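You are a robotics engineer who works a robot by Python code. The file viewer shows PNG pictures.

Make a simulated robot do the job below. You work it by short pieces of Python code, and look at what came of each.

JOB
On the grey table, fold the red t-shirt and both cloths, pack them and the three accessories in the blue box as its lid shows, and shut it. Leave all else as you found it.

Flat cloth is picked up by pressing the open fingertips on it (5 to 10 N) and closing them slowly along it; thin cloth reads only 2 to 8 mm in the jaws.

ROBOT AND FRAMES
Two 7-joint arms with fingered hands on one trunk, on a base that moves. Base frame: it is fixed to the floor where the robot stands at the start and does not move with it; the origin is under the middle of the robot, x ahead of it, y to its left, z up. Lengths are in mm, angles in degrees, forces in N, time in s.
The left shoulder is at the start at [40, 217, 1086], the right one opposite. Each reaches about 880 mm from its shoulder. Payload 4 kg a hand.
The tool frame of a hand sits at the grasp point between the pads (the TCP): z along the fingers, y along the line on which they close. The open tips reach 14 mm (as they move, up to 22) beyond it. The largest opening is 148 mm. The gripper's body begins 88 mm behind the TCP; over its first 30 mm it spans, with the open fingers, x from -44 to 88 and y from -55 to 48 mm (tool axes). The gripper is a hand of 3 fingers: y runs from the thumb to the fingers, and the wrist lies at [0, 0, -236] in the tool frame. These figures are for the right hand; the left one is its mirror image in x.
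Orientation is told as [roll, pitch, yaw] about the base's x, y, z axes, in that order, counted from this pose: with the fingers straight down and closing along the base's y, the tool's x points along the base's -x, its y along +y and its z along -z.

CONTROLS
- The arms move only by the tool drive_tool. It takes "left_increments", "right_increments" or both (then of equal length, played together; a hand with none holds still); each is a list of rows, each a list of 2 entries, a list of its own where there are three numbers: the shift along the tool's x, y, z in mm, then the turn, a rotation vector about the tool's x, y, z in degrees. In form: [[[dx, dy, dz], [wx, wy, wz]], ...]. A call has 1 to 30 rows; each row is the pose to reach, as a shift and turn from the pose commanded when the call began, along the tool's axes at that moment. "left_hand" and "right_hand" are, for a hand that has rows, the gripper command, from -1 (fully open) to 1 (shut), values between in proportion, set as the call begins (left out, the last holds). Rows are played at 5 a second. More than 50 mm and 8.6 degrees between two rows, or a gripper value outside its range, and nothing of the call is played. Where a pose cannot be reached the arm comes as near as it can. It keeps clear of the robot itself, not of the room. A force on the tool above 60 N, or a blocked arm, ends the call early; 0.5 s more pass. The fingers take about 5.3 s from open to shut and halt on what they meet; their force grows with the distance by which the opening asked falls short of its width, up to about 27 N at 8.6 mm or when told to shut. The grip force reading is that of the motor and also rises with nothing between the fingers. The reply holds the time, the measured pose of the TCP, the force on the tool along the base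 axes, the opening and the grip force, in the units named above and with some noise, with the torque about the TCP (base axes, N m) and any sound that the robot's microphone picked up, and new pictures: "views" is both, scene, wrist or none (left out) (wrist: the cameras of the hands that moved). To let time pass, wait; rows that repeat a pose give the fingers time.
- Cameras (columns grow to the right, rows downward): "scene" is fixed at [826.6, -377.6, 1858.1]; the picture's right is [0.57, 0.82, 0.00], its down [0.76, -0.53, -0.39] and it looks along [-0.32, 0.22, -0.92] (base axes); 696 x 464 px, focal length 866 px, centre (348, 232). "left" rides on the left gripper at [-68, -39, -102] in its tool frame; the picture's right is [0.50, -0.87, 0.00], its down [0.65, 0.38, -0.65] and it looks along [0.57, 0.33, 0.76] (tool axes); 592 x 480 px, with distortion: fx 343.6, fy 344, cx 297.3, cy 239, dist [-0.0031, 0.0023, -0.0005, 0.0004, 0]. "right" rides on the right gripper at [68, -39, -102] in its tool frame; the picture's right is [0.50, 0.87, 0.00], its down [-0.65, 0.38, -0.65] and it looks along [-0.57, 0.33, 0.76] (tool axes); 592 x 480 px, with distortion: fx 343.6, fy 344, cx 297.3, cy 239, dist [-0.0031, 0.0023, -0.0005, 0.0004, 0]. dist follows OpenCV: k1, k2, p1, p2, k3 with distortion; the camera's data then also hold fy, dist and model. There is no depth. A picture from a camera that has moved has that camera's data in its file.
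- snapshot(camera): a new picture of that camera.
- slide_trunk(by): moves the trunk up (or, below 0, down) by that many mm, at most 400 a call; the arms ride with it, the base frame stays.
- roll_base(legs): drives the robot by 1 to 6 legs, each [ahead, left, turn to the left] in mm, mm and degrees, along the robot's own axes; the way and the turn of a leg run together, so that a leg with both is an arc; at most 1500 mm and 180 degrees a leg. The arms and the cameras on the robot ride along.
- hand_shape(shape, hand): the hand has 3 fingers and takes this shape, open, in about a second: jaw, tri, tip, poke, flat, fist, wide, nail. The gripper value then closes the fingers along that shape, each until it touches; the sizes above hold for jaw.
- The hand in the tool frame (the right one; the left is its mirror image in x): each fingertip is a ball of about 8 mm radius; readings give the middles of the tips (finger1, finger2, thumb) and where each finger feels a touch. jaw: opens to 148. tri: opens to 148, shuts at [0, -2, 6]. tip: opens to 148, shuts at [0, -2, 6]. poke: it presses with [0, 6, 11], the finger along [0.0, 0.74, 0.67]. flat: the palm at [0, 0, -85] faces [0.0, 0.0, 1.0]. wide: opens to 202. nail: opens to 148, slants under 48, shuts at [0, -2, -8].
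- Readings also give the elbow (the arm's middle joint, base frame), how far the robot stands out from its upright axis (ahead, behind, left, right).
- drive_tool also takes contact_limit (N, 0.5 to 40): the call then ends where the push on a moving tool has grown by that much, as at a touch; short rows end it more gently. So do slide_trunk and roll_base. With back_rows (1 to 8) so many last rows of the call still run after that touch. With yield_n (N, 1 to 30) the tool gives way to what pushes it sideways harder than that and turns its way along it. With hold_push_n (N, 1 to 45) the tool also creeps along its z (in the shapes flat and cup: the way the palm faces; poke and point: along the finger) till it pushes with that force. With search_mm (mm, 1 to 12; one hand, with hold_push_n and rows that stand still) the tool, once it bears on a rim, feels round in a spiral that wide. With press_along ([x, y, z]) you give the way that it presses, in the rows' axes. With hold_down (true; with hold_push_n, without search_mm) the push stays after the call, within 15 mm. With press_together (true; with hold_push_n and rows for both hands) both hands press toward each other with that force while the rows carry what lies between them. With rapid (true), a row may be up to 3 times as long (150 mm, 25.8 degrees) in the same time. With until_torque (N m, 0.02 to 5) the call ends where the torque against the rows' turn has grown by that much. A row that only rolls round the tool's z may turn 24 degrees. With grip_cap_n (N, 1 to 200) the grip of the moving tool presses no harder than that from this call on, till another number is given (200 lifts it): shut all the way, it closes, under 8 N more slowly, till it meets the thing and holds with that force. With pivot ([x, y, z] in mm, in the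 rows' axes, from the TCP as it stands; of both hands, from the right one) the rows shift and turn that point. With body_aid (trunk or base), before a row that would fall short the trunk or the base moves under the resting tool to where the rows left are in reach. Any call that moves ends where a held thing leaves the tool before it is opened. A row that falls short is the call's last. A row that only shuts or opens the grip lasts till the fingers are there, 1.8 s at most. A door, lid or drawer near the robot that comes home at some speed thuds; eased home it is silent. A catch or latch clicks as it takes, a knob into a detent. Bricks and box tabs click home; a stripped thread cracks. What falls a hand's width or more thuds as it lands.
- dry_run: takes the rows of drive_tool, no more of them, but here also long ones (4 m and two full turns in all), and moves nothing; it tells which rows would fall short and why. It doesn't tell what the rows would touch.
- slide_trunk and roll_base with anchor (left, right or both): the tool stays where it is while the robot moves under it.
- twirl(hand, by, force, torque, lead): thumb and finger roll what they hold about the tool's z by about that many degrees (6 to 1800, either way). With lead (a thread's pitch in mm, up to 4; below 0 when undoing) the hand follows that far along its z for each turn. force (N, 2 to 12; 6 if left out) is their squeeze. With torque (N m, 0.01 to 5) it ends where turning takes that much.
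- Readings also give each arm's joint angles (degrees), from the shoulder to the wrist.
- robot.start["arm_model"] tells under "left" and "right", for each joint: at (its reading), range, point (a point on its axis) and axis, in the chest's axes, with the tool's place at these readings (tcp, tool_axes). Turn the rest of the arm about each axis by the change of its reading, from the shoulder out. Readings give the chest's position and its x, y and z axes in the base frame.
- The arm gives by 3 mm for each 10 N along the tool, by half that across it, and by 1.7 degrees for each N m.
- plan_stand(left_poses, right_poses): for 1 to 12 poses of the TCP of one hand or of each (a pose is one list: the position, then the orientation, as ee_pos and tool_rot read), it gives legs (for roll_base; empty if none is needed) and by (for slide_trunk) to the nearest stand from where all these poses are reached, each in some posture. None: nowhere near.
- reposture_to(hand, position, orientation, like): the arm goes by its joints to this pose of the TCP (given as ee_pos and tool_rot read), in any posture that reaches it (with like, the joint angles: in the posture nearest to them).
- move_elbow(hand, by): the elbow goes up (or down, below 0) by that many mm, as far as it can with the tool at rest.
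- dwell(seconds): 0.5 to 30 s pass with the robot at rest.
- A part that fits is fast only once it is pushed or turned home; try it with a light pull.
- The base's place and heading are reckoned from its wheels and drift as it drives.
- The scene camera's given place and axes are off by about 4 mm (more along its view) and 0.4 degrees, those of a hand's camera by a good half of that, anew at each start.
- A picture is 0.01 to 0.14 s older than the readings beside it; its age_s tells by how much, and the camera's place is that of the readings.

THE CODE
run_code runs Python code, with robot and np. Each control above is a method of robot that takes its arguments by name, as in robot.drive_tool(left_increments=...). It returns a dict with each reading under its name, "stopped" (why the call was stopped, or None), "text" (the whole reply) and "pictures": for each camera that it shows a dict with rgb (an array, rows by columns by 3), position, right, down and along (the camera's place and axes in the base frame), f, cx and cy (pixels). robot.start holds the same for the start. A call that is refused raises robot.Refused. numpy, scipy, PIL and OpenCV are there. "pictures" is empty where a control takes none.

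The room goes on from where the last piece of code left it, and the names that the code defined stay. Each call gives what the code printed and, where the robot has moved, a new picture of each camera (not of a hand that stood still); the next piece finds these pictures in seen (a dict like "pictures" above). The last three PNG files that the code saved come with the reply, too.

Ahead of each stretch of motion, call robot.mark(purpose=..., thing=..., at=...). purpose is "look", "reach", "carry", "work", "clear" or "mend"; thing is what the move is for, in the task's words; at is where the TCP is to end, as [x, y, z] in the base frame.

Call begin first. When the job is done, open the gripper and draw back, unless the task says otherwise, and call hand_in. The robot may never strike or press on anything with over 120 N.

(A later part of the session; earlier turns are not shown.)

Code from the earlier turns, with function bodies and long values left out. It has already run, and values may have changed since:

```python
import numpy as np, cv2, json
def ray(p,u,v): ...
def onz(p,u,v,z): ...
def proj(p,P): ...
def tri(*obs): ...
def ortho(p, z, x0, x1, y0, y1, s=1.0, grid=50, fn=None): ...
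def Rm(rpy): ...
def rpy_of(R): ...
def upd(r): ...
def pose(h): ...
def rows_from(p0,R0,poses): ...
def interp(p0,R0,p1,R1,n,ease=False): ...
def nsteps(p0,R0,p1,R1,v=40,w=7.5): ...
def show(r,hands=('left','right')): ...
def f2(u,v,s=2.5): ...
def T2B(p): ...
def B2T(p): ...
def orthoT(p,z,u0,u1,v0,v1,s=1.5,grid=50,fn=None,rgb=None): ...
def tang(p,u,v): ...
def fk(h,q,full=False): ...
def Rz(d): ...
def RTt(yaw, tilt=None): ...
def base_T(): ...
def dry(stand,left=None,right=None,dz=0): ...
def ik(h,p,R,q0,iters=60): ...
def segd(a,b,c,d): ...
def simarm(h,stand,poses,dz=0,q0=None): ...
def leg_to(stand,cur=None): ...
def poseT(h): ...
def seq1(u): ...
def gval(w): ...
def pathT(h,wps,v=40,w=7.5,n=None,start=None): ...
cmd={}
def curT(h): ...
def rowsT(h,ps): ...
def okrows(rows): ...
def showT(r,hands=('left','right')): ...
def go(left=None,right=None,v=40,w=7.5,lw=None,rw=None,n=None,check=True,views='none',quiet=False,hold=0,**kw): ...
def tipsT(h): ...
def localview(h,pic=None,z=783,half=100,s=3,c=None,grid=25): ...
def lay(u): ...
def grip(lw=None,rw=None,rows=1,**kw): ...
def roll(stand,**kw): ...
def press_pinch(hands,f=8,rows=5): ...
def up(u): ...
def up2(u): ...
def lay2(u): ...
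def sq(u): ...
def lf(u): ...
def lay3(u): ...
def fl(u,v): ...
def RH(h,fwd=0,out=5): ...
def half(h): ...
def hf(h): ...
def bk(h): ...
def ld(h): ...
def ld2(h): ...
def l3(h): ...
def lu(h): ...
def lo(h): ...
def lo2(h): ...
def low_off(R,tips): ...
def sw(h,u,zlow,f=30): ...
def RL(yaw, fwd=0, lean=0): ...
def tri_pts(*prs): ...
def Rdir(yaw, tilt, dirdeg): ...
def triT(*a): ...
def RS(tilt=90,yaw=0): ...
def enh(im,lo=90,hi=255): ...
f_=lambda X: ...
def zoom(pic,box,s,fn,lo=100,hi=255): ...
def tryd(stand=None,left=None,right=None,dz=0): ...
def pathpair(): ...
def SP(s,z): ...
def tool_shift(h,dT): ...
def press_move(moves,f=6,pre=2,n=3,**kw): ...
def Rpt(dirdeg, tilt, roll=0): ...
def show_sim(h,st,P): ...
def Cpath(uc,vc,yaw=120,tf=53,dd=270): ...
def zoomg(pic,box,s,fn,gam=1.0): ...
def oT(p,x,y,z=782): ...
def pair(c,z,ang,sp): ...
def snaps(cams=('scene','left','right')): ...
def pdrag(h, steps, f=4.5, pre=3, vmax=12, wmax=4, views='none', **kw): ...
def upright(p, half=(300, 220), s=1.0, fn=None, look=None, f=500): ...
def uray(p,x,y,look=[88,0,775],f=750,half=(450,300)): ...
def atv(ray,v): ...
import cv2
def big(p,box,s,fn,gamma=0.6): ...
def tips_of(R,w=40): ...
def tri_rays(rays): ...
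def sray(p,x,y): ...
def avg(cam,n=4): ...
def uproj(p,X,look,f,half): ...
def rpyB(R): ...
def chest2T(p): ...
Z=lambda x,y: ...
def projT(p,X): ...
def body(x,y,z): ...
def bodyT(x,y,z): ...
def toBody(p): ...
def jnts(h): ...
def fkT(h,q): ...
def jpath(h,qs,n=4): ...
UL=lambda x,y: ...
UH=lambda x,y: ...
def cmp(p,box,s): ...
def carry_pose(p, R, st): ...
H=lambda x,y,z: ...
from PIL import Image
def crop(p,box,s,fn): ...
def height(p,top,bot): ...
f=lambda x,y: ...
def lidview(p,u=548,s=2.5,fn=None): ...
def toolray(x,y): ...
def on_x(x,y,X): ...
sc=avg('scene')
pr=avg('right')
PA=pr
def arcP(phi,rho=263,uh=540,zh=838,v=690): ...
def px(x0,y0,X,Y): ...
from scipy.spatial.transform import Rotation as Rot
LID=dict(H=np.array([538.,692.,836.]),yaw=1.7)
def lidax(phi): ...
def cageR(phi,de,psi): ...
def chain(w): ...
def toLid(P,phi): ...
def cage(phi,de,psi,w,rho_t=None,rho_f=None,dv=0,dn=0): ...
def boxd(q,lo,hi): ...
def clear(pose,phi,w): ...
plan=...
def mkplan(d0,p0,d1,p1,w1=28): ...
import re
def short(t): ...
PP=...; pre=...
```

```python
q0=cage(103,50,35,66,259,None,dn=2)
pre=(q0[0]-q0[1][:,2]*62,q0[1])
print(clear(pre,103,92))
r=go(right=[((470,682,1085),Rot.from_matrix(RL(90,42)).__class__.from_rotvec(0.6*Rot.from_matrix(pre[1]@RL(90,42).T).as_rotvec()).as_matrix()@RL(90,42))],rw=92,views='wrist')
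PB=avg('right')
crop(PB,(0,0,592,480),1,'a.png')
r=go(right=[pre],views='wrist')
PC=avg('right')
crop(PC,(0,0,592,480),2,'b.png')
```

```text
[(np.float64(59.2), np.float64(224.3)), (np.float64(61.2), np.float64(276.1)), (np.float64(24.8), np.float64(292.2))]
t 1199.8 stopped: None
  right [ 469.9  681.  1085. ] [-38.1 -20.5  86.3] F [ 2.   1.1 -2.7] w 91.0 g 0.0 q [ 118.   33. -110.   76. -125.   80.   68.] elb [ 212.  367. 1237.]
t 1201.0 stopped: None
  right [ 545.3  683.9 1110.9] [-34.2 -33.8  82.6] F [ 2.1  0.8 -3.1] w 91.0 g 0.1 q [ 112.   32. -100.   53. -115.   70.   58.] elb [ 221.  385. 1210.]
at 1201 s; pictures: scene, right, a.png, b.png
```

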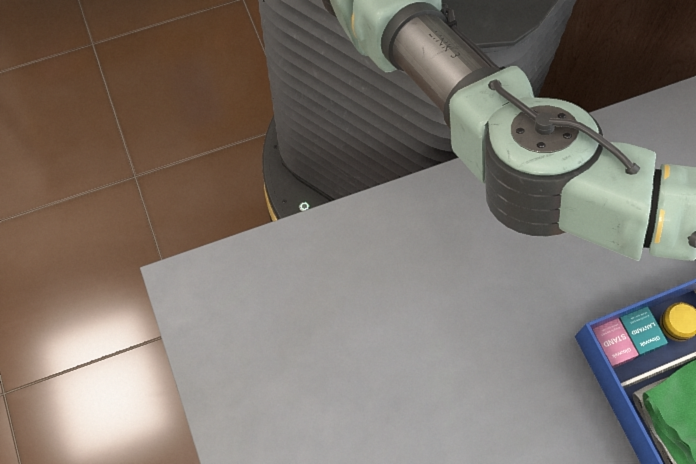

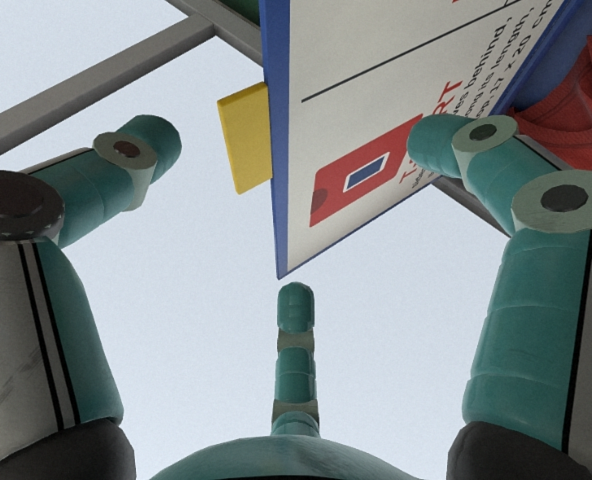

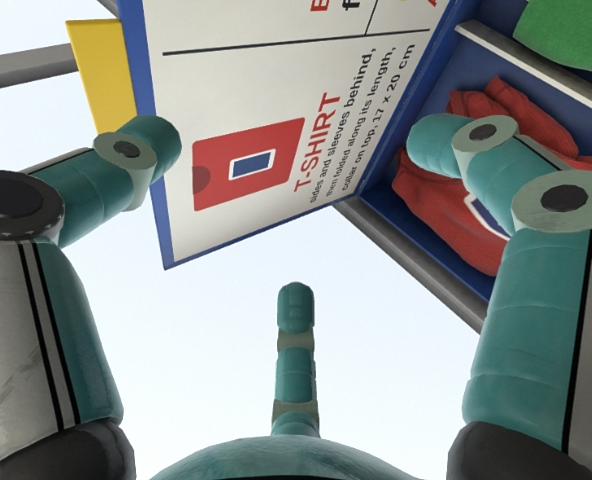

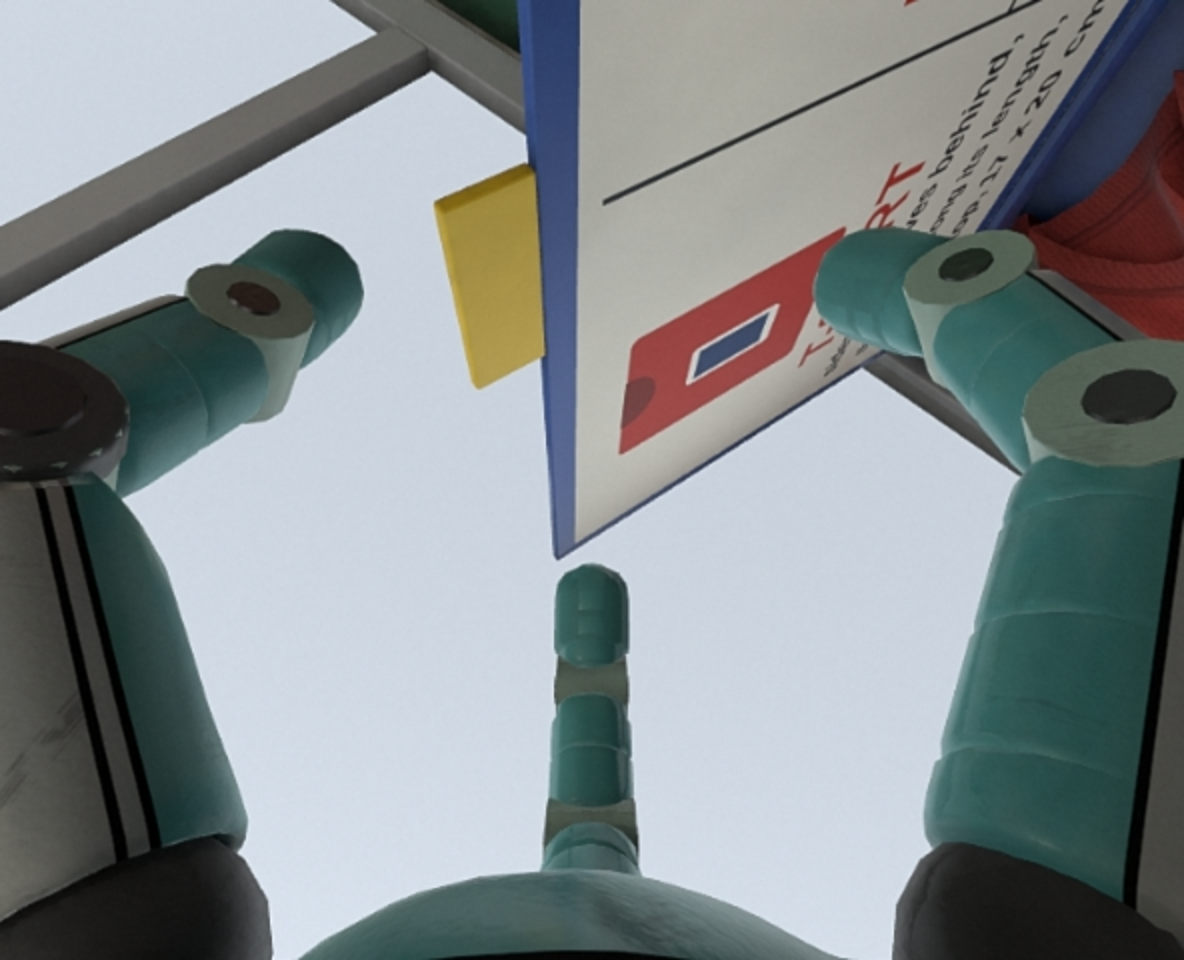

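```python
pts={'tabR_out':((PB,67,20.5),(PC,218.5,103)),
     'lidL_top':((PB,164,269.5),(PC,279,279)),
     'line_end':((PB,162.5,53),(PC,301.5,101.5)),
     'tabR_in':((PB,121,19.5),(PC,266,84)),
     'hingeL':((PB,357,196),(PA,222,224)),
     'div_end':((PB,455,28),(PA,313,68))}
for k,a in pts.items():
    P,e=triT(*a); print(k,P.round(1),e,toLid(P,103).round(1))
# overlay model
def drawm(p,phi):
    im=np.array(crop(p,(0,0,592,480),2,None)); er,ev,no=lidax(phi)
    for poly in ([(0,-190),(250,-190),(250,190),(0,190)],[(250,-29),(271,-29),(271,29),(250,29)]):
        pp=[]
        for i in range(4):
            a,b=np.array(poly[i]),np.array(poly[(i+1)%4])
            for s in np.linspace(0,1,30):
                x=a+(b-a)*s; W=T2B(LID['H']+er*x[0]+ev*x[1])
                if (W-p['position'])@np.array(p['along'])>20:
                    c=proj(p,W[None])[0]*2+.5
                    if abs(c).max()<3000: cv2.circle(im,(int(c[0]),int(c[1])),1,(255,0,255),-1)
    return im
Image.fromarray(drawm(PC,103)).save('b.png'); Image.fromarray(drawm(PB,103)).save('a.png')
```

```text
tabR_out [ 597.2  669.4 1100.9] [0.5, 0.5] [271.2 -24.3  -2.6]
lidL_top [ 584.4  885.9 1080.3] [0.3, 0.3] [249.8 192.5  -4.2]
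line_end [ 586.1  684.4 1064.3] [0.2, 0.2] [233.2  -9.   -4.7]
tabR_in [ 592.2  669.5 1080.1] [0.4, 0.4] [249.9 -24.1  -2.8]
hingeL [532.7 893.4 827.4] [1.0, 1.0] [ -8.2 201.4   2.6]
div_end [533.4 683.1 819. ] [0.5, 0.5] [-17.6  -8.8  -0.9]
at 1201 s; pictures: b.png, a.png
```

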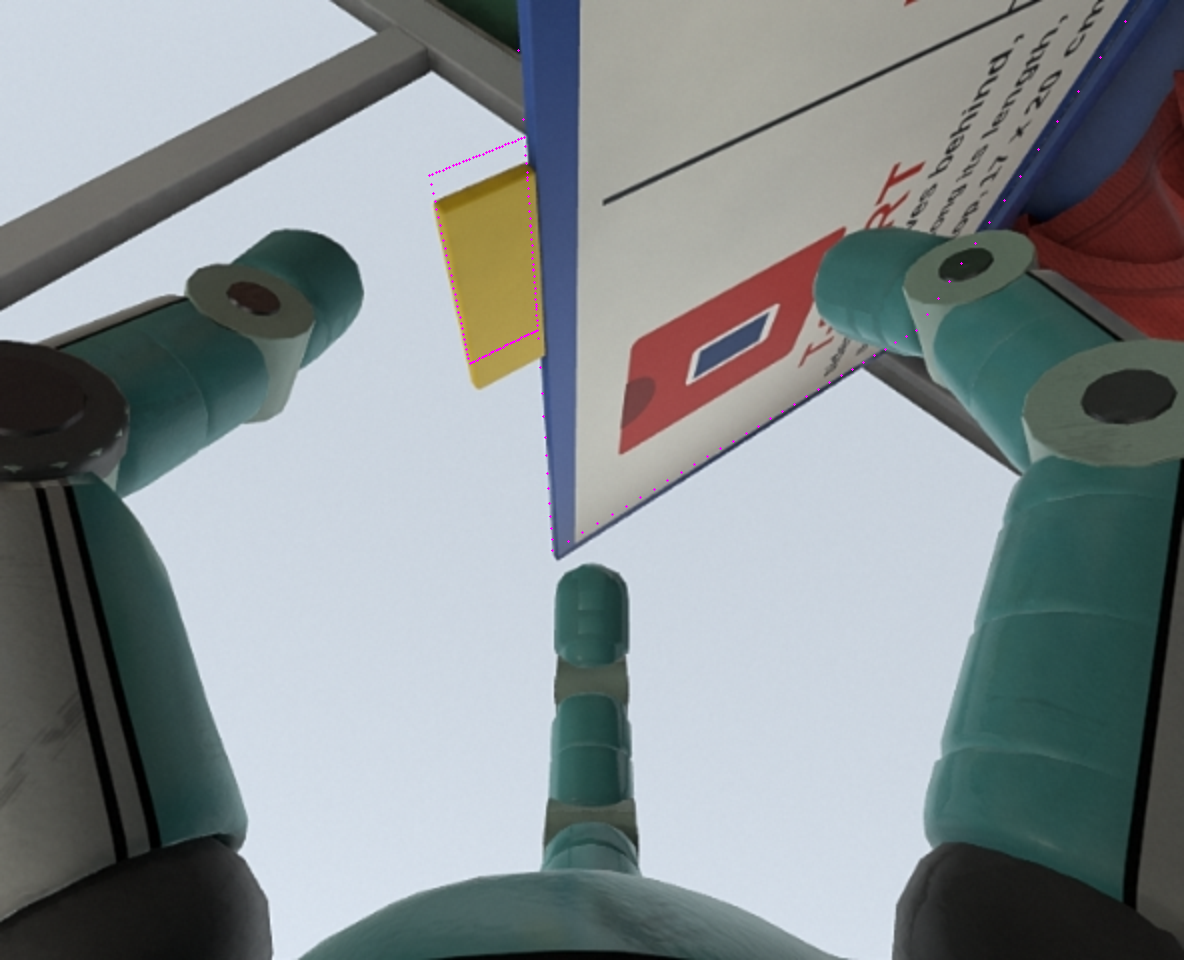

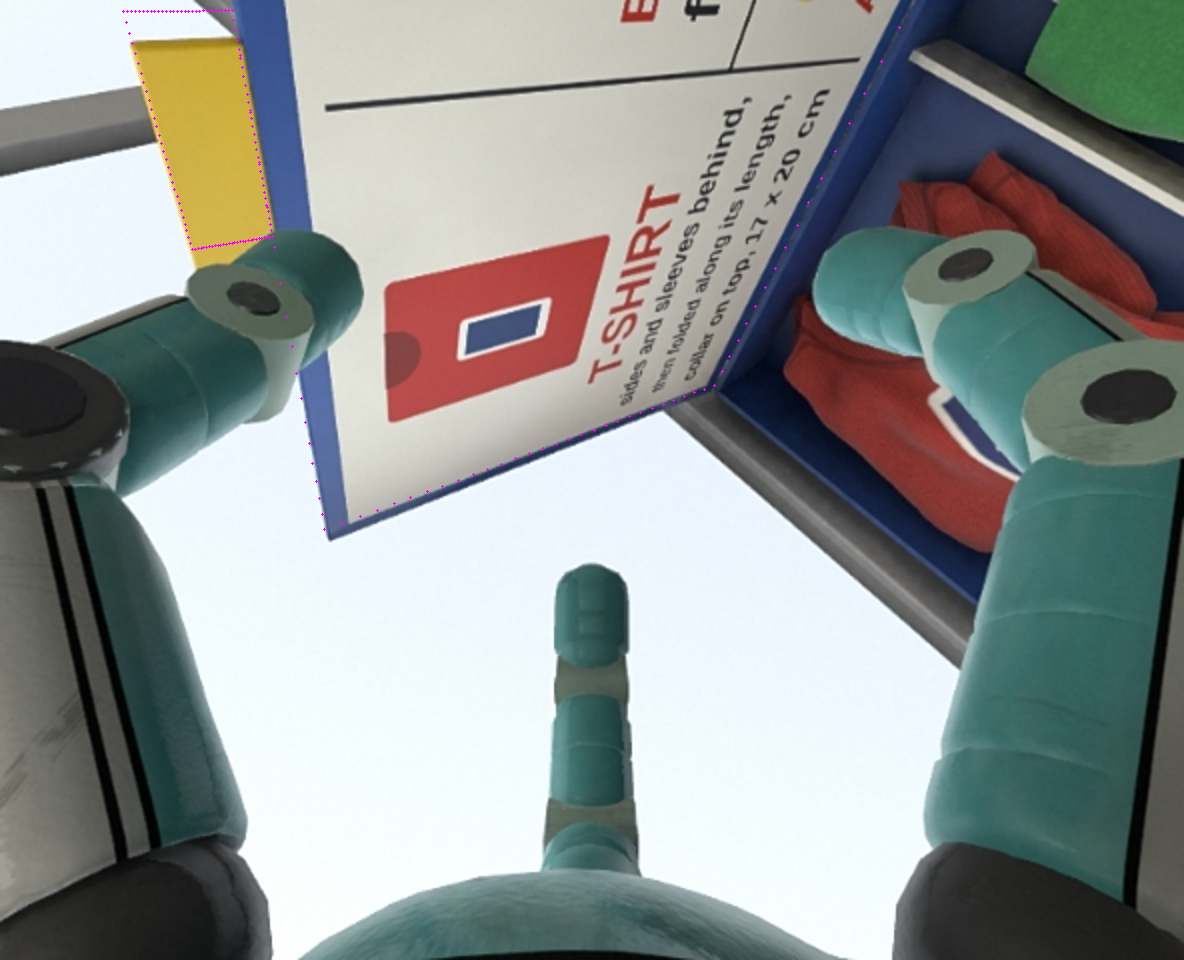

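```python
LID['H']=np.array([537.8,697.5,836.])
q0=cage(102.4,50,35,66,259,None,dn=2)
print([ (float(a),float(b)) for s in (40,30,20,10) for a,b in clear((q0[0]-q0[1][:,2]*s,q0[1]),102.4,91)])
go(right=[(q0[0]-q0[1][:,2]*12,q0[1])],v=20)
r=go(right=[q0],n=4,rw=66,views='wrist')
Image.fromarray(drawm(r['pictures']['right'],102.4)).save('a.png')
print(r.get('right_touch'))
robot.mark(purpose='work',thing='blue box lid',at=T2B([268,697,837]).tolist())
seg=[cage(97,46,32,66,258,dn=2),cage(92,43,30,66,257,dn=1),cage(86,38,27,66,257),cage(80,33,24,66,257)]
r=go(right=seg,v=12,contact_limit=6,views='both')
print(r.get('right_touch'))
Image.fromarray(drawm(r['pictures']['right'],80)).save('b.png')
```

```text
[(42.2, 209.5), (44.2, 261.1), (8.9, 279.9), (34.5, 202.8), (35.5, 254.5), (4.5, 274.8), (26.9, 196.2), (27.1, 248.2), (5.3, 269.8), (19.2, 189.8), (19.2, 242.0), (7.2, 265.2)]
t 1202.3 stopped: None
  right [ 573.5  709.4 1077.3] [-34.8 -34.3  83. ] F [ 2.2  0.6 -2.6] w 91.0 g 0.1 q [ 106.   25.  -98.   39. -112.   64.   52.] elb [ 221.  433. 1184.]
t 1203.6 stopped: None
  right [ 581.4  714.2 1068.7] [-34.8 -34.3  83. ] F [ 2.6  0.4 -2.4] w 65.1 g 0.0 q [ 104.   23.  -97.   33. -111.   64.   49.] elb [ 219.  450. 1177.]
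None
t 1208.1 stopped: None
  right [ 486.2  701.7 1071.8] [-43.9 -23.7  96. ] F [ 2.3  1.1 -2.6] w 67.2 g 0.0 q [ 114.   36. -108.   78. -128.   68.   69.] elb [ 222.  358. 1215.]
None
at 1208 s; pictures: scene, right, a.png, b.png
```

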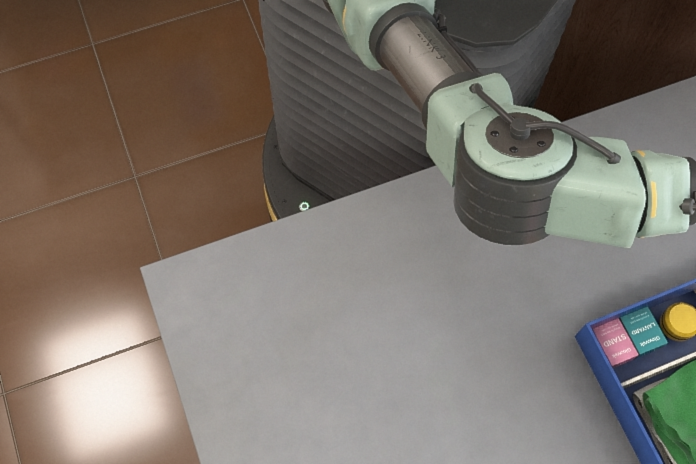

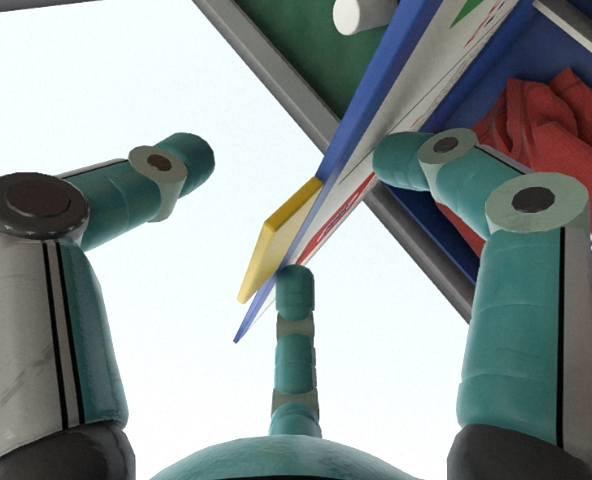

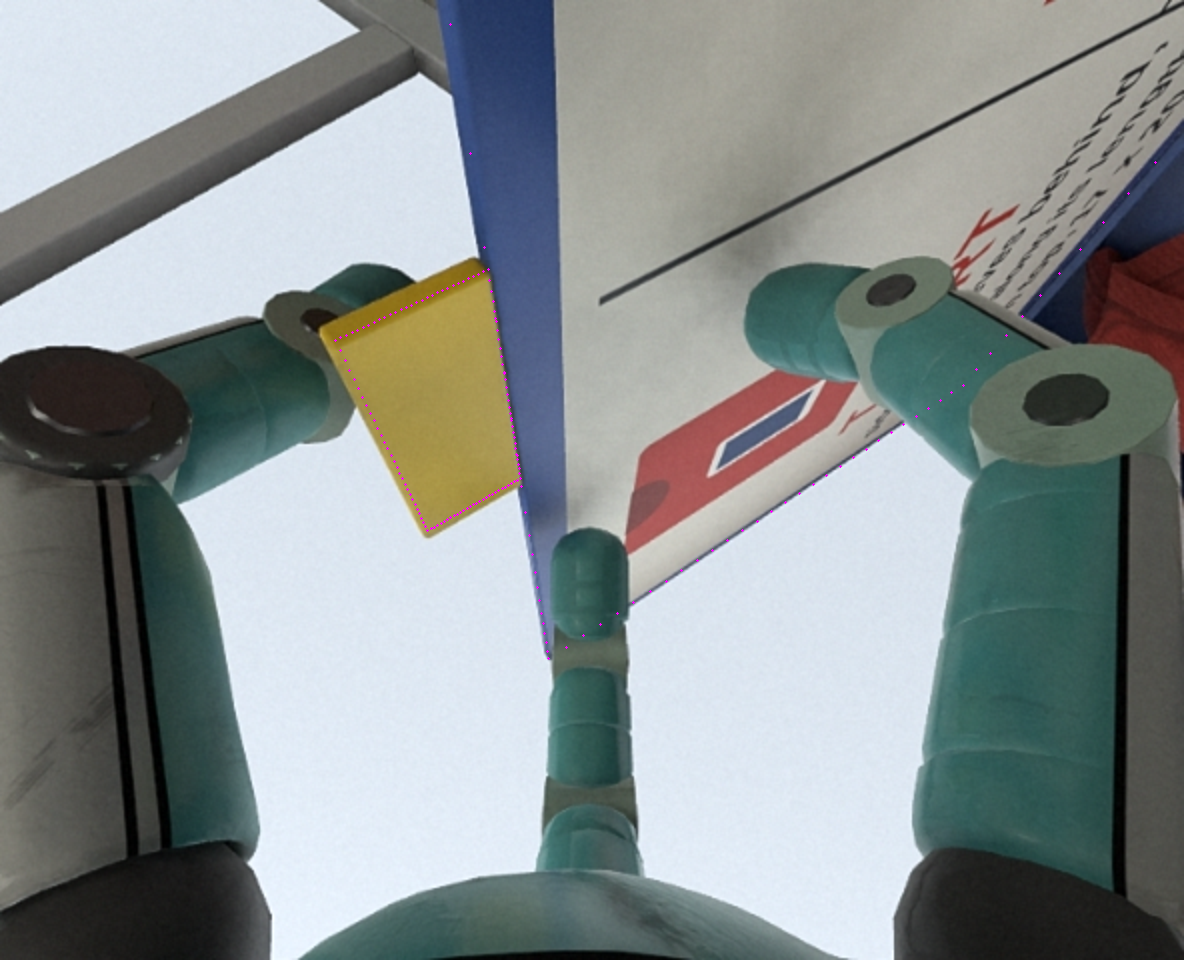

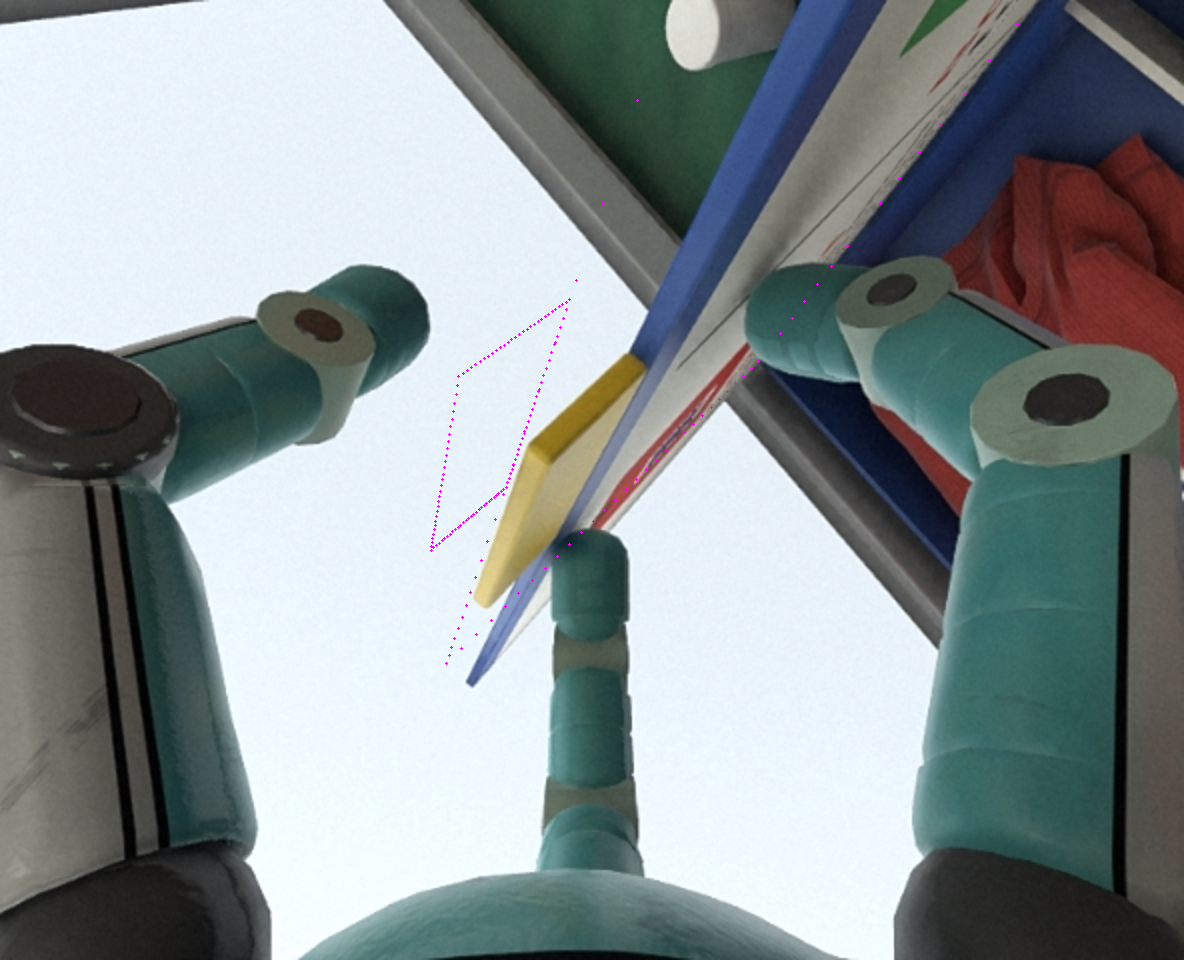

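```python
def sup(phi,de,psi,w,rho,dv=0):
    R=cageR(phi,de,psi); er,ev,no=lidax(phi); t=[R@c[0] for c in chain(w)]
    f=min(t[:2],key=lambda x:x@er); m=(t[0]+t[1])/2
    return LID['H']+er*(rho-f@er)+ev*(dv-m@ev)+no*(-8-m@no),R
pl_=[(68,24,18,50,226,8),(58,12,12,30,238,4),(46,0,6,30,243,2),(34,-10,0,30,245,0),(24,-18,-5,30,247,0),(15,-23,-9,30,251,0),(9,-24,-10,30,256,0),(5,-24,-10,30,261.5,0),(0,-24,-10,30,262,0)]
PP=[sup(*a) for a in pl_]
for a,q in zip(pl_,PP): print(a[0],q[0].round(0),[toLid(q[0]+q[1]@c[0],a[0]).round(0).tolist() for c in chain(a[3])],[(float(x),float(y)) for x,y in clear(q,a[0],a[3])])
t=tryd(None,right=PP); print(t[:200])
show_sim('right',tuple(base_T()),PP)
if 'every row' in t:
    r=go(right=PP[:6],v=22,w=5,rw=30,views='both')
    print(r.get('right_touch'))
    Image.fromarray(drawm(r['pictures']['right'],15)).save('b.png')
```

```text
68 [ 450.  699. 1066.] [[226.0, -19.0, -8.0], [243.0, 35.0, -8.0], [254.0, 2.0, 37.0]] [(0.0, 198.5), (-0.0, 214.7), (24.5, 240.8)]
58 [ 407.  696. 1049.] [[238.0, -15.0, -8.0], [246.0, 23.0, -8.0], [249.0, 3.0, 25.0]] [(0.0, 189.6), (0.0, 196.5), (13.0, 216.3)]
46 [ 366.  694. 1019.] [[243.0, -17.0, -8.0], [247.0, 21.0, -8.0], [245.0, 2.0, 26.0]] [(-0.0, 161.2), (0.0, 164.2), (13.7, 186.2)]
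34 [334. 691. 979.] [[245.0, -19.0, -8.0], [245.0, 19.0, -8.0], [239.0, 0.0, 25.0]] [(0.0, 122.4), (0.0, 122.4), (13.2, 146.6)]
24 [311. 691. 942.] [[250.0, -19.0, -8.0], [247.0, 19.0, -8.0], [238.0, -1.0, 24.0]] [(-0.9, 86.5), (-0.9, 85.2), (12.1, 110.9)]
15 [293. 690. 907.] [[257.0, -19.0, -8.0], [251.0, 19.0, -8.0], [241.0, -2.0, 23.0]] [(-1.8, 50.8), (-2.3, 49.2), (11.1, 76.7)]
9 [282. 690. 881.] [[263.0, -19.0, -8.0], [256.0, 19.0, -8.0], [246.0, -2.0, 23.0]] [(-1.3, 26.6), (-2.5, 24.3), (10.8, 53.0)]
5 [274. 690. 864.] [[268.0, -19.0, -8.0], [262.0, 19.0, -8.0], [251.0, -2.0, 23.0]] [(-0.4, 14.9), (-1.7, 10.0), (10.8, 36.7)]
0 [272. 690. 841.] [[269.0, -19.0, -8.0], [262.0, 19.0, -8.0], [252.0, -2.0, 23.0]] [(-0.4, 9.8), (-1.6, 3.0), (10.8, 14.8)]
every row is in reach
     [ 450.  699. 1066.] [118, 36, -113, 89, -134, 74, 73] 0.2 elb [217, 357, 1231] wr [286, 628, 1220]
     [ 407.  696. 1049.] [120, 34, -116, 95, -134, 82, 73] 0.1 elb [210, 368, 1247] wr [247, 643, 1214]
     [ 366.  694. 1019.] [121, 29, -120, 102, -137, 89, 79] 0.1 elb [204, 393, 1256] wr [204, 664, 1187]
     [334. 691. 979.] [119, 23, -124, 106, -142, 97, 88] 0.1 elb [199, 432, 1253] wr [164, 686, 1142]
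     [311. 691. 942.] [116, 17, -127, 108, -145, 103, 95] 0.1 elb [194, 471, 1240] wr [136, 705, 1100]
     [293. 690. 907.] [113, 11, -130, 108, -149, 108, 104] 0.1 elb [186, 509, 1219] wr [109, 719, 1051]
     [282. 690. 881.] [110, 7, -134, 109, -155, 113, 110] 0.0 elb [177, 539, 1200] wr [86, 722, 1009]
     [274. 690. 864.] [107, 3, -137, 109, -158, 116, 115] 0.0 elb [168, 561, 1184] wr [70, 721, 978]
     [272. 690. 841.] [104, -2, -142, 107, -162, 119, 120] 0.2 elb [156, 585, 1160] wr [59, 721, 937]
t 1211.4 stopped: None
  right [292.2 690.6 906.7] [-52.3   2.3  83.1] F [ 3.3  1.2 -2.4] w 30.0 g 0.0 q [ 113.   11. -130.  107. -149.  108.  103.] elb [ 183.  506. 1218.]
[[20.7, 5.7, 3.5], [-19.6, 5.0, 3.6], None]
at 1211 s; pictures: scene, right, b.png
```

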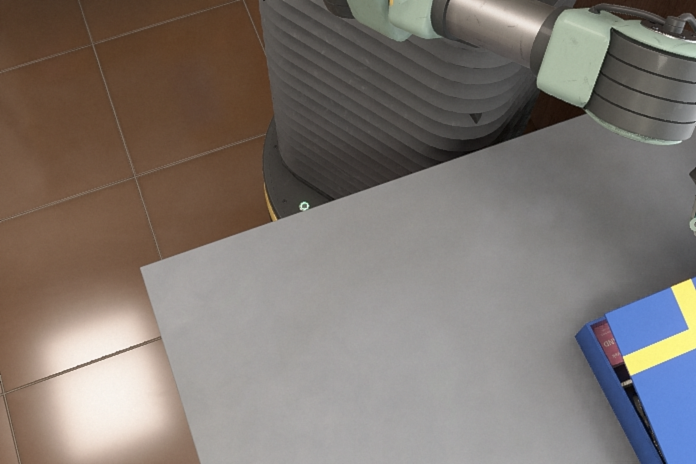

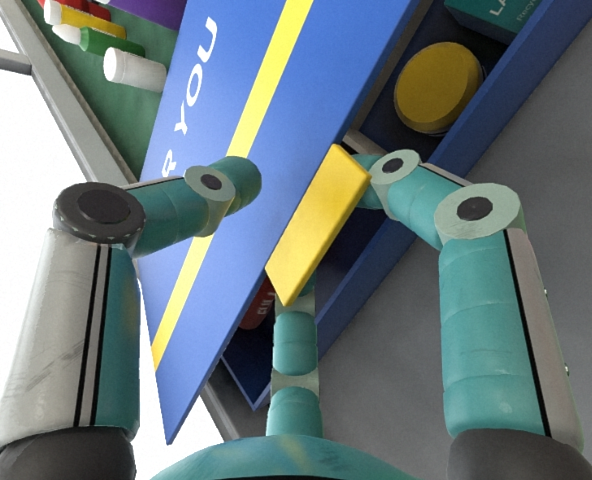

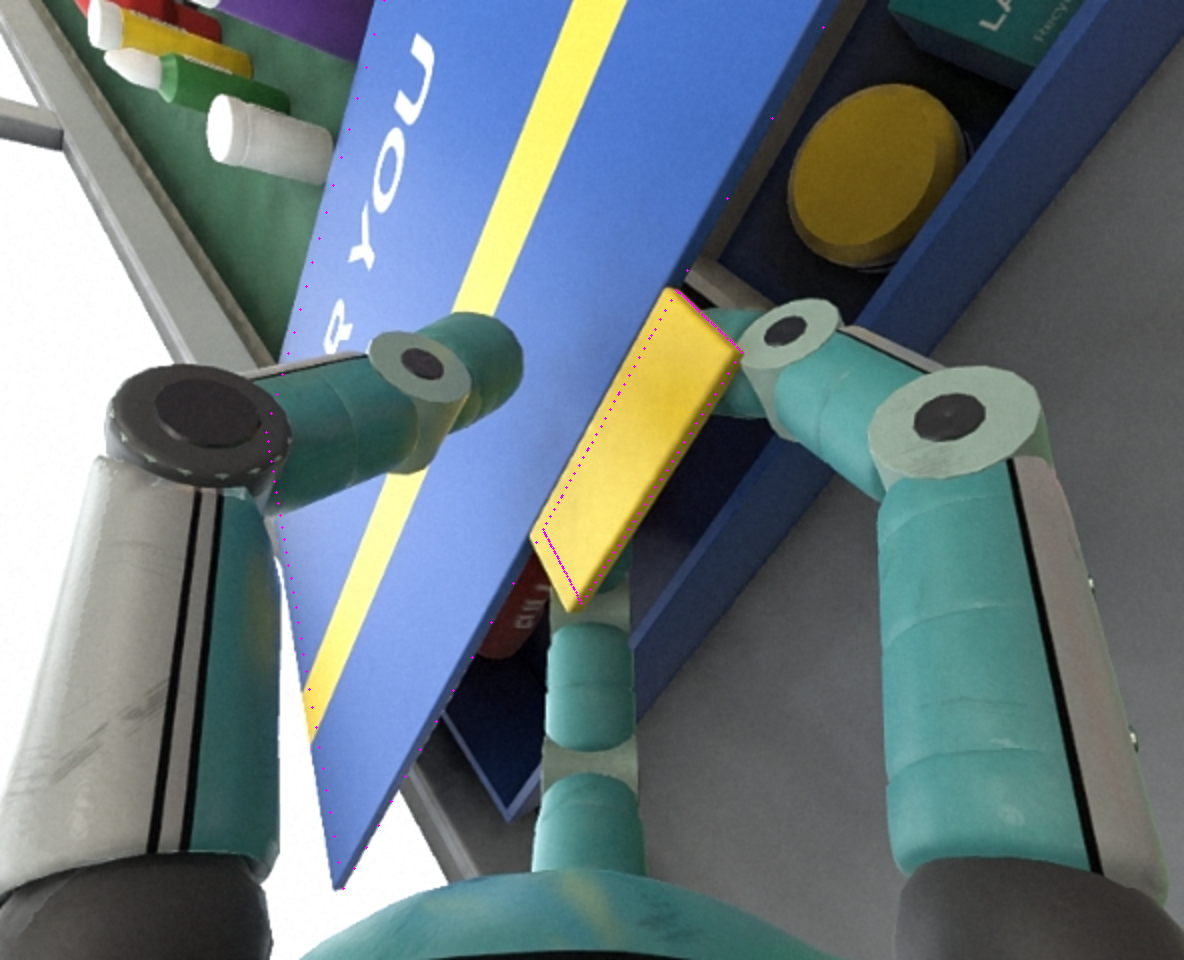

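```python
last=(PP[-1][0]+np.array([0,0,-4.]),PP[-1][1])
r=go(right=PP[6:]+[last],v=7,views='both')
print(r.get('right_touch'),[l for l in r['text'].split('\n') if 'sound' in l or 'click' in l or 'thud' in l or 'hear' in l])
pr=avg('right')
Image.fromarray(drawm(pr,0)).save('b.png')
sc=avg('scene'); crop(sc,(560,260,696,464),5,'z.png')
```

```text
Traceback (most recent call last):
  File "code409", line 2, in <module>
    r=go(right=PP[6:]+[last],v=7,views='both')
  File "code16", line 50, in go
    r=upd(robot.drive_tool(views=views if j==k-1 else 'none',**a,**kw))
  File "code4", line 9, in upd
    if k not in('pictures',): last[k]=v
                              ~~~~^^^
TypeError: 'tuple' object does not support item assignment
at 1214 s; pictures: scene, right
```

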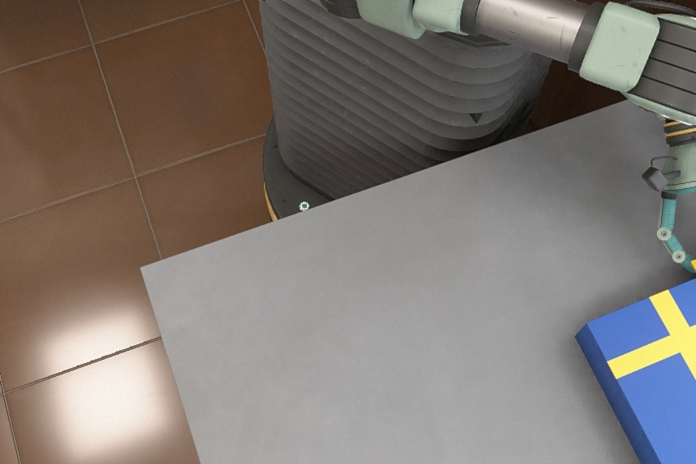

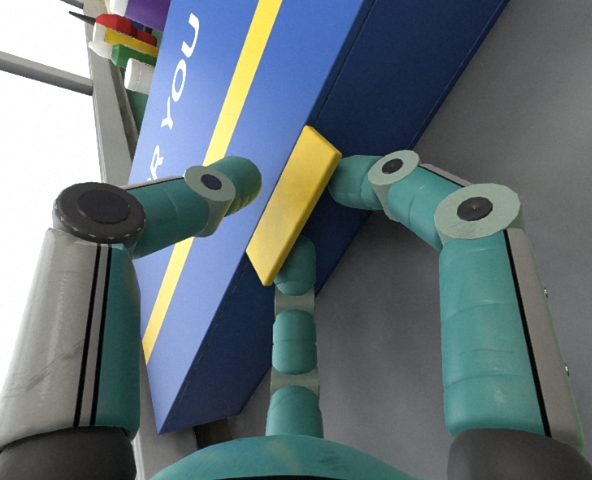

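```python
last={}; cmd.clear()
r=upd(robot.snapshot(camera='right')); print(r['text'][:1500])
pr=avg('right')
Image.fromarray(drawm(pr,0)).save('b.png')
sc=avg('scene'); crop(sc,(560,250,696,464),5,'z.png')
upright(pr,(450,300),fn='up.png',look=[287,720,830],f=700);
```

```text
taken
at 1214 s; pictures: b.png, z.png, up.png
```

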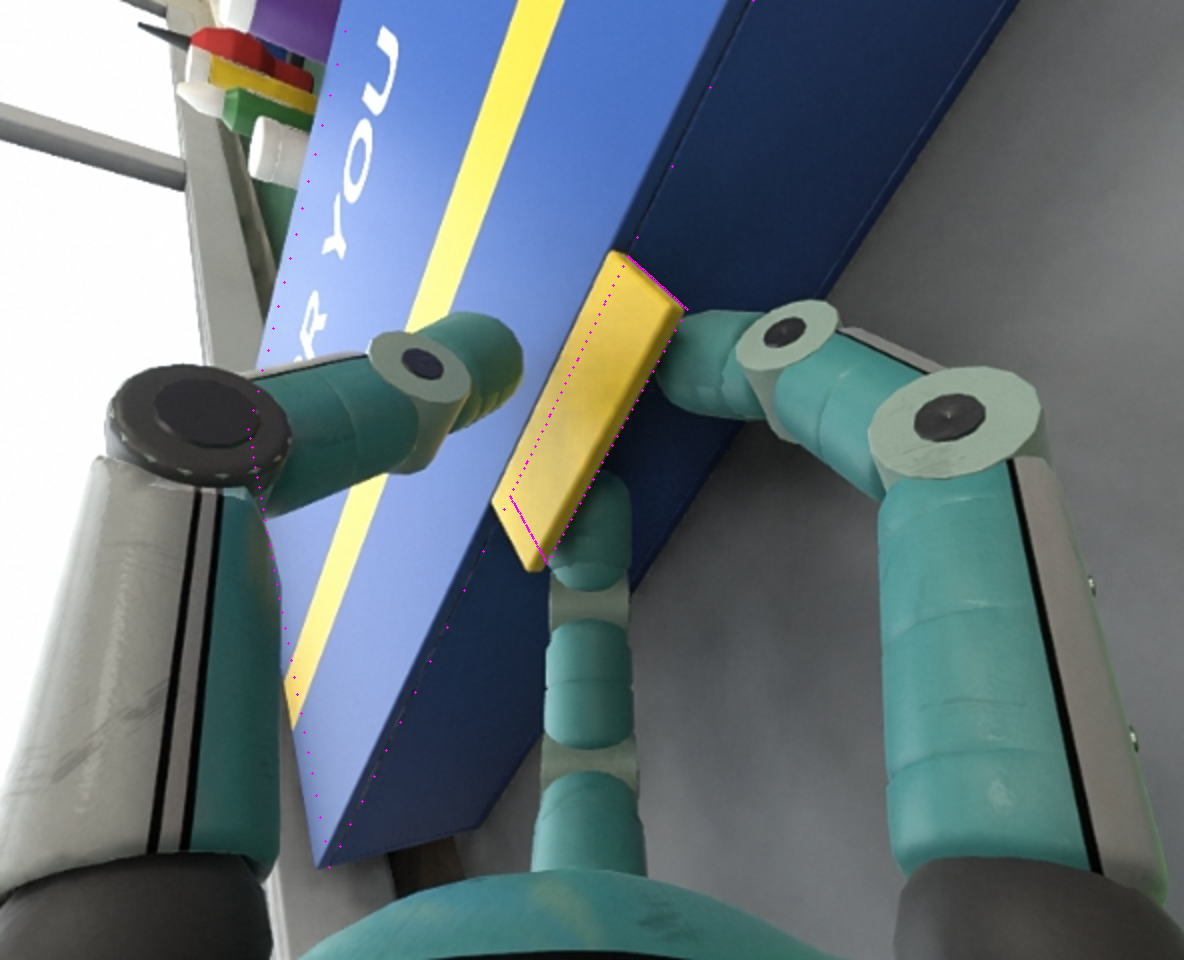

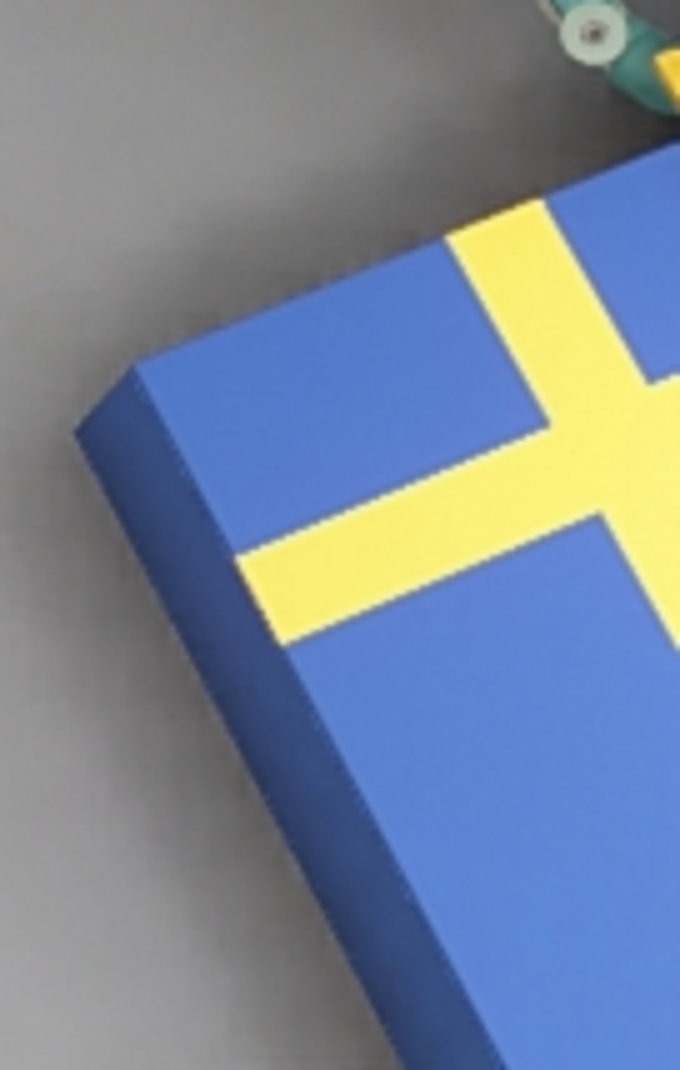

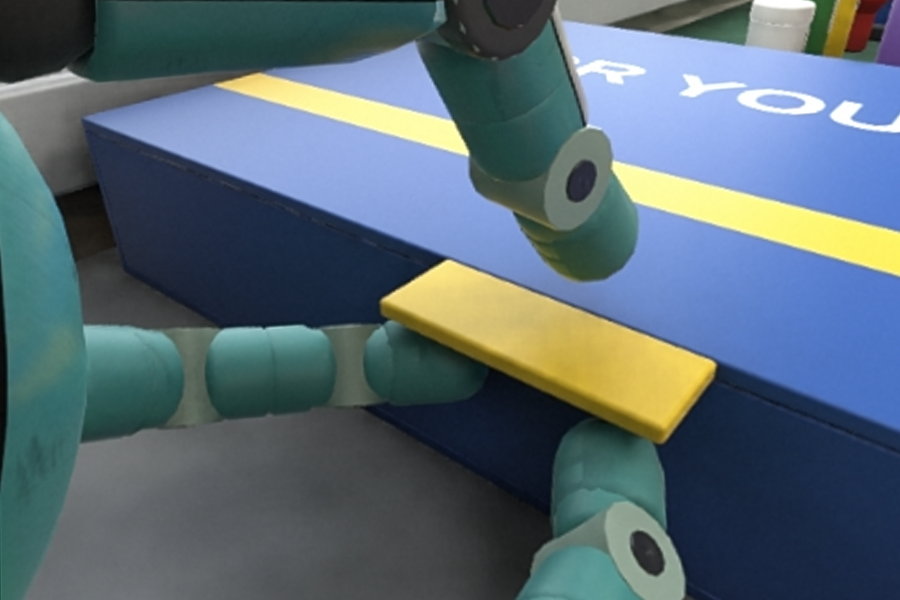

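```python
r=upd(robot.dwell(seconds=0.5)); showT(r,['right']); print(r.get('right_touch'))
print([toLid(t,0).round(1) for t in tipsT('right')])
R=cageR(0,-26,-10); th=R@chain(30)[2][0]; er,ev,no=lidax(0)
q=(LID['H']+er*(252.5-th@er)+ev*(-2-th@ev)+no*(7-th@no),R)
print([toLid(q[0]+R@c[0],0).round(1) for c in chain(30)],clear(q,0,30))
robot.mark(purpose='work',thing='blue box lid',at=T2B(q[0]).tolist())
r=go(right=[q],v=2.5,contact_limit=8,views='wrist')
print(r.get('right_touch'),[toLid(t,0).round(1) for t in tipsT('right')])
print([k for k in r if k not in last or 'sound' in k], r['text'][:200], r['text'][-300:])
upright(r['pictures']['right'],(450,300),fn='up.png',look=[287,720,830],f=700);
```

```text
t 1214.8 stopped: None
  right [270.5 690.1 836.7] [-65.9  -0.1  81.7] F [ 2.8  1.1 -1. ] w 29.7 g 0.1 q [ 103.   -2. -141.  106. -163.  119.  119.] elb [ 155.  580. 1156.]
None
[array([270.6, -19.3, -12.3]), array([263.2,  20.4, -12.2]), array([252.7,  -1.9,  19.3])]
[array([270.5, -18.6, -23.3]), array([263.7,  19.8, -23.3]), array([252.5,  -2. ,   7. ])] [(np.float64(14.9), np.float64(11.5)), (np.float64(13.4), np.float64(4.7)), (np.float64(-5.0), np.float64(-0.8))]
t 1216.7 stopped: None
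  right [270.4 690.5 826.7] [-64.4   0.1  81.8] F [2.1 1.6 2.2] w 31.1 g 0.1 q [ 102.   -1. -141.  105. -163.  118.  118.] elb [ 159.  577. 1149.]
[None, None, [-0.1, -19.3, 9.1]] [array([271. , -18.9, -22.2]), array([263.7,  20.8, -22.3]), array([252.2,  -1.8,  10.7])]
['pictures'] t: 1216.7
left_ee_pos: [-4.3, 508.3, 366.4]
left_tool_rot: [-14.4, 13.6, 152.1]
left_wrist_force: [0.4, 2.5, -0.9]
left_torque: [-0.41, 0.02, -0.12]
left_width: 19.7
left_grip_force: 0.1
left_shape: j 0.0]
trunk travel left (down, up): [-265.0, 241.0]
robot x, y, heading: [187.6, 188.9, 20.7]
stands out: [580.0, 280.0, 480.0, 280.0]
chest position: [187.9, 188.8, 1093.8]
chest axes: [[0.9359, 0.3522, -0.0012], [-0.3522, 0.9359, -0.0014], [0.0006, 0.0018, 1.0]]
stops so far: 1, the hardest at 63 N
at 1217 s; pictures: scene, right, up.png
```

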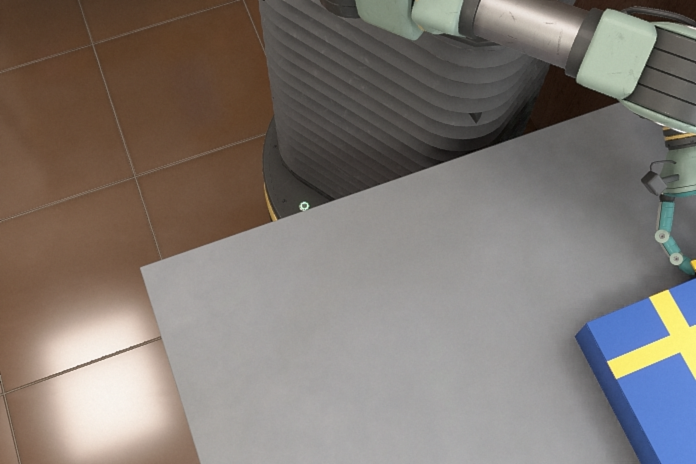

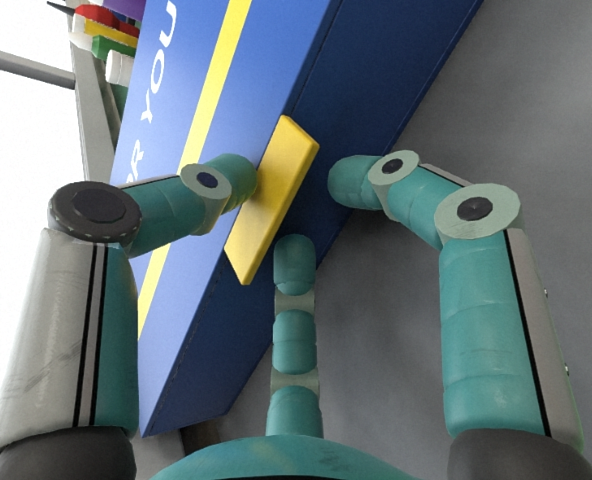

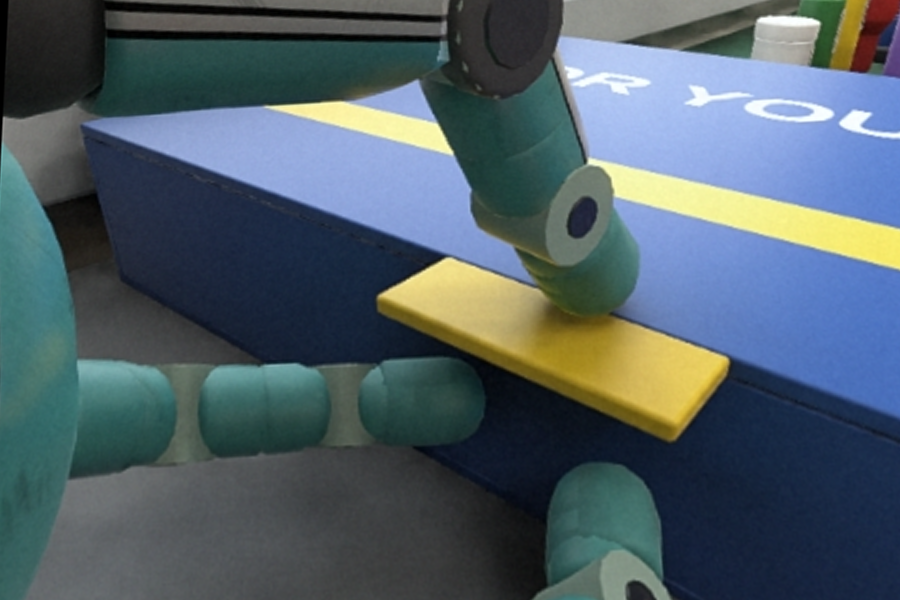

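```python
robot.mark(purpose='clear',thing='blue box lid',at=T2B([170,590,985]).tolist())
P=[((262,690,834),cageR(0,-28,-10)),((238,688,843),cageR(0,-34,-8)),((205,665,905),RL(84,38)),((170,590,985),RL(84,22))]
print(tryd(None,right=P)[:150]); print([clear((np.array(p,float),R),0,w) for (p,R),w in zip(P,(36,50,80,110))])
r=go(right=P,left=[poseT('left')],v=30,rw=120,lw=90,views='both')
pr=avg('right'); sc=avg('scene')
upright(pr,(450,300),fn='up.png',look=[330,700,830],f=500);
Image.fromarray(sc['rgb']).resize((1392,928),Image.LANCZOS).save('scene_now.png')
```

```text
every row is in reach
[[(np.float64(10.6), np.float64(21.4)), (np.float64(8.0), np.float64(13.7)), (np.float64(5.7), np.float64(11.4))], [(np.float64(30.2), np.float64(48.9)), (np.float64(22.7), np.float64(41.1)), (np.float64(19.3), np.float64(32.2))], [(np.float64(89.9), np.float64(104.4)), (np.float64(79.5), np.float64(98.6)), (np.float64(84.0), np.float64(94.3))], [(np.float64(190.9), np.float64(192.7)), (np.float64(168.8), np.float64(185.3)), (np.float64(165.8), np.float64(169.2))]]
t 1219.0 stopped: None
  left [-542.6  773.4  366.8] [-14.4  13.5 165.9] F [-0.2  2.4 -0.7] w 89.4 g 0.0 q [-52.  21.  -5.  71. -50.   3. -66.] elb [-649.  675.  861.]
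  right [170.4 589.1 984.5] [-22.3  -2.3  84.7] F [ 1.5  1.3 -2.6] w 116.6 g 0.1 q [ 123.   36. -106.  131. -121.  108.   96.] elb [ 204.  344. 1257.]
at 1219 s; pictures: scene, right, left, up.png, scene_now.png
```

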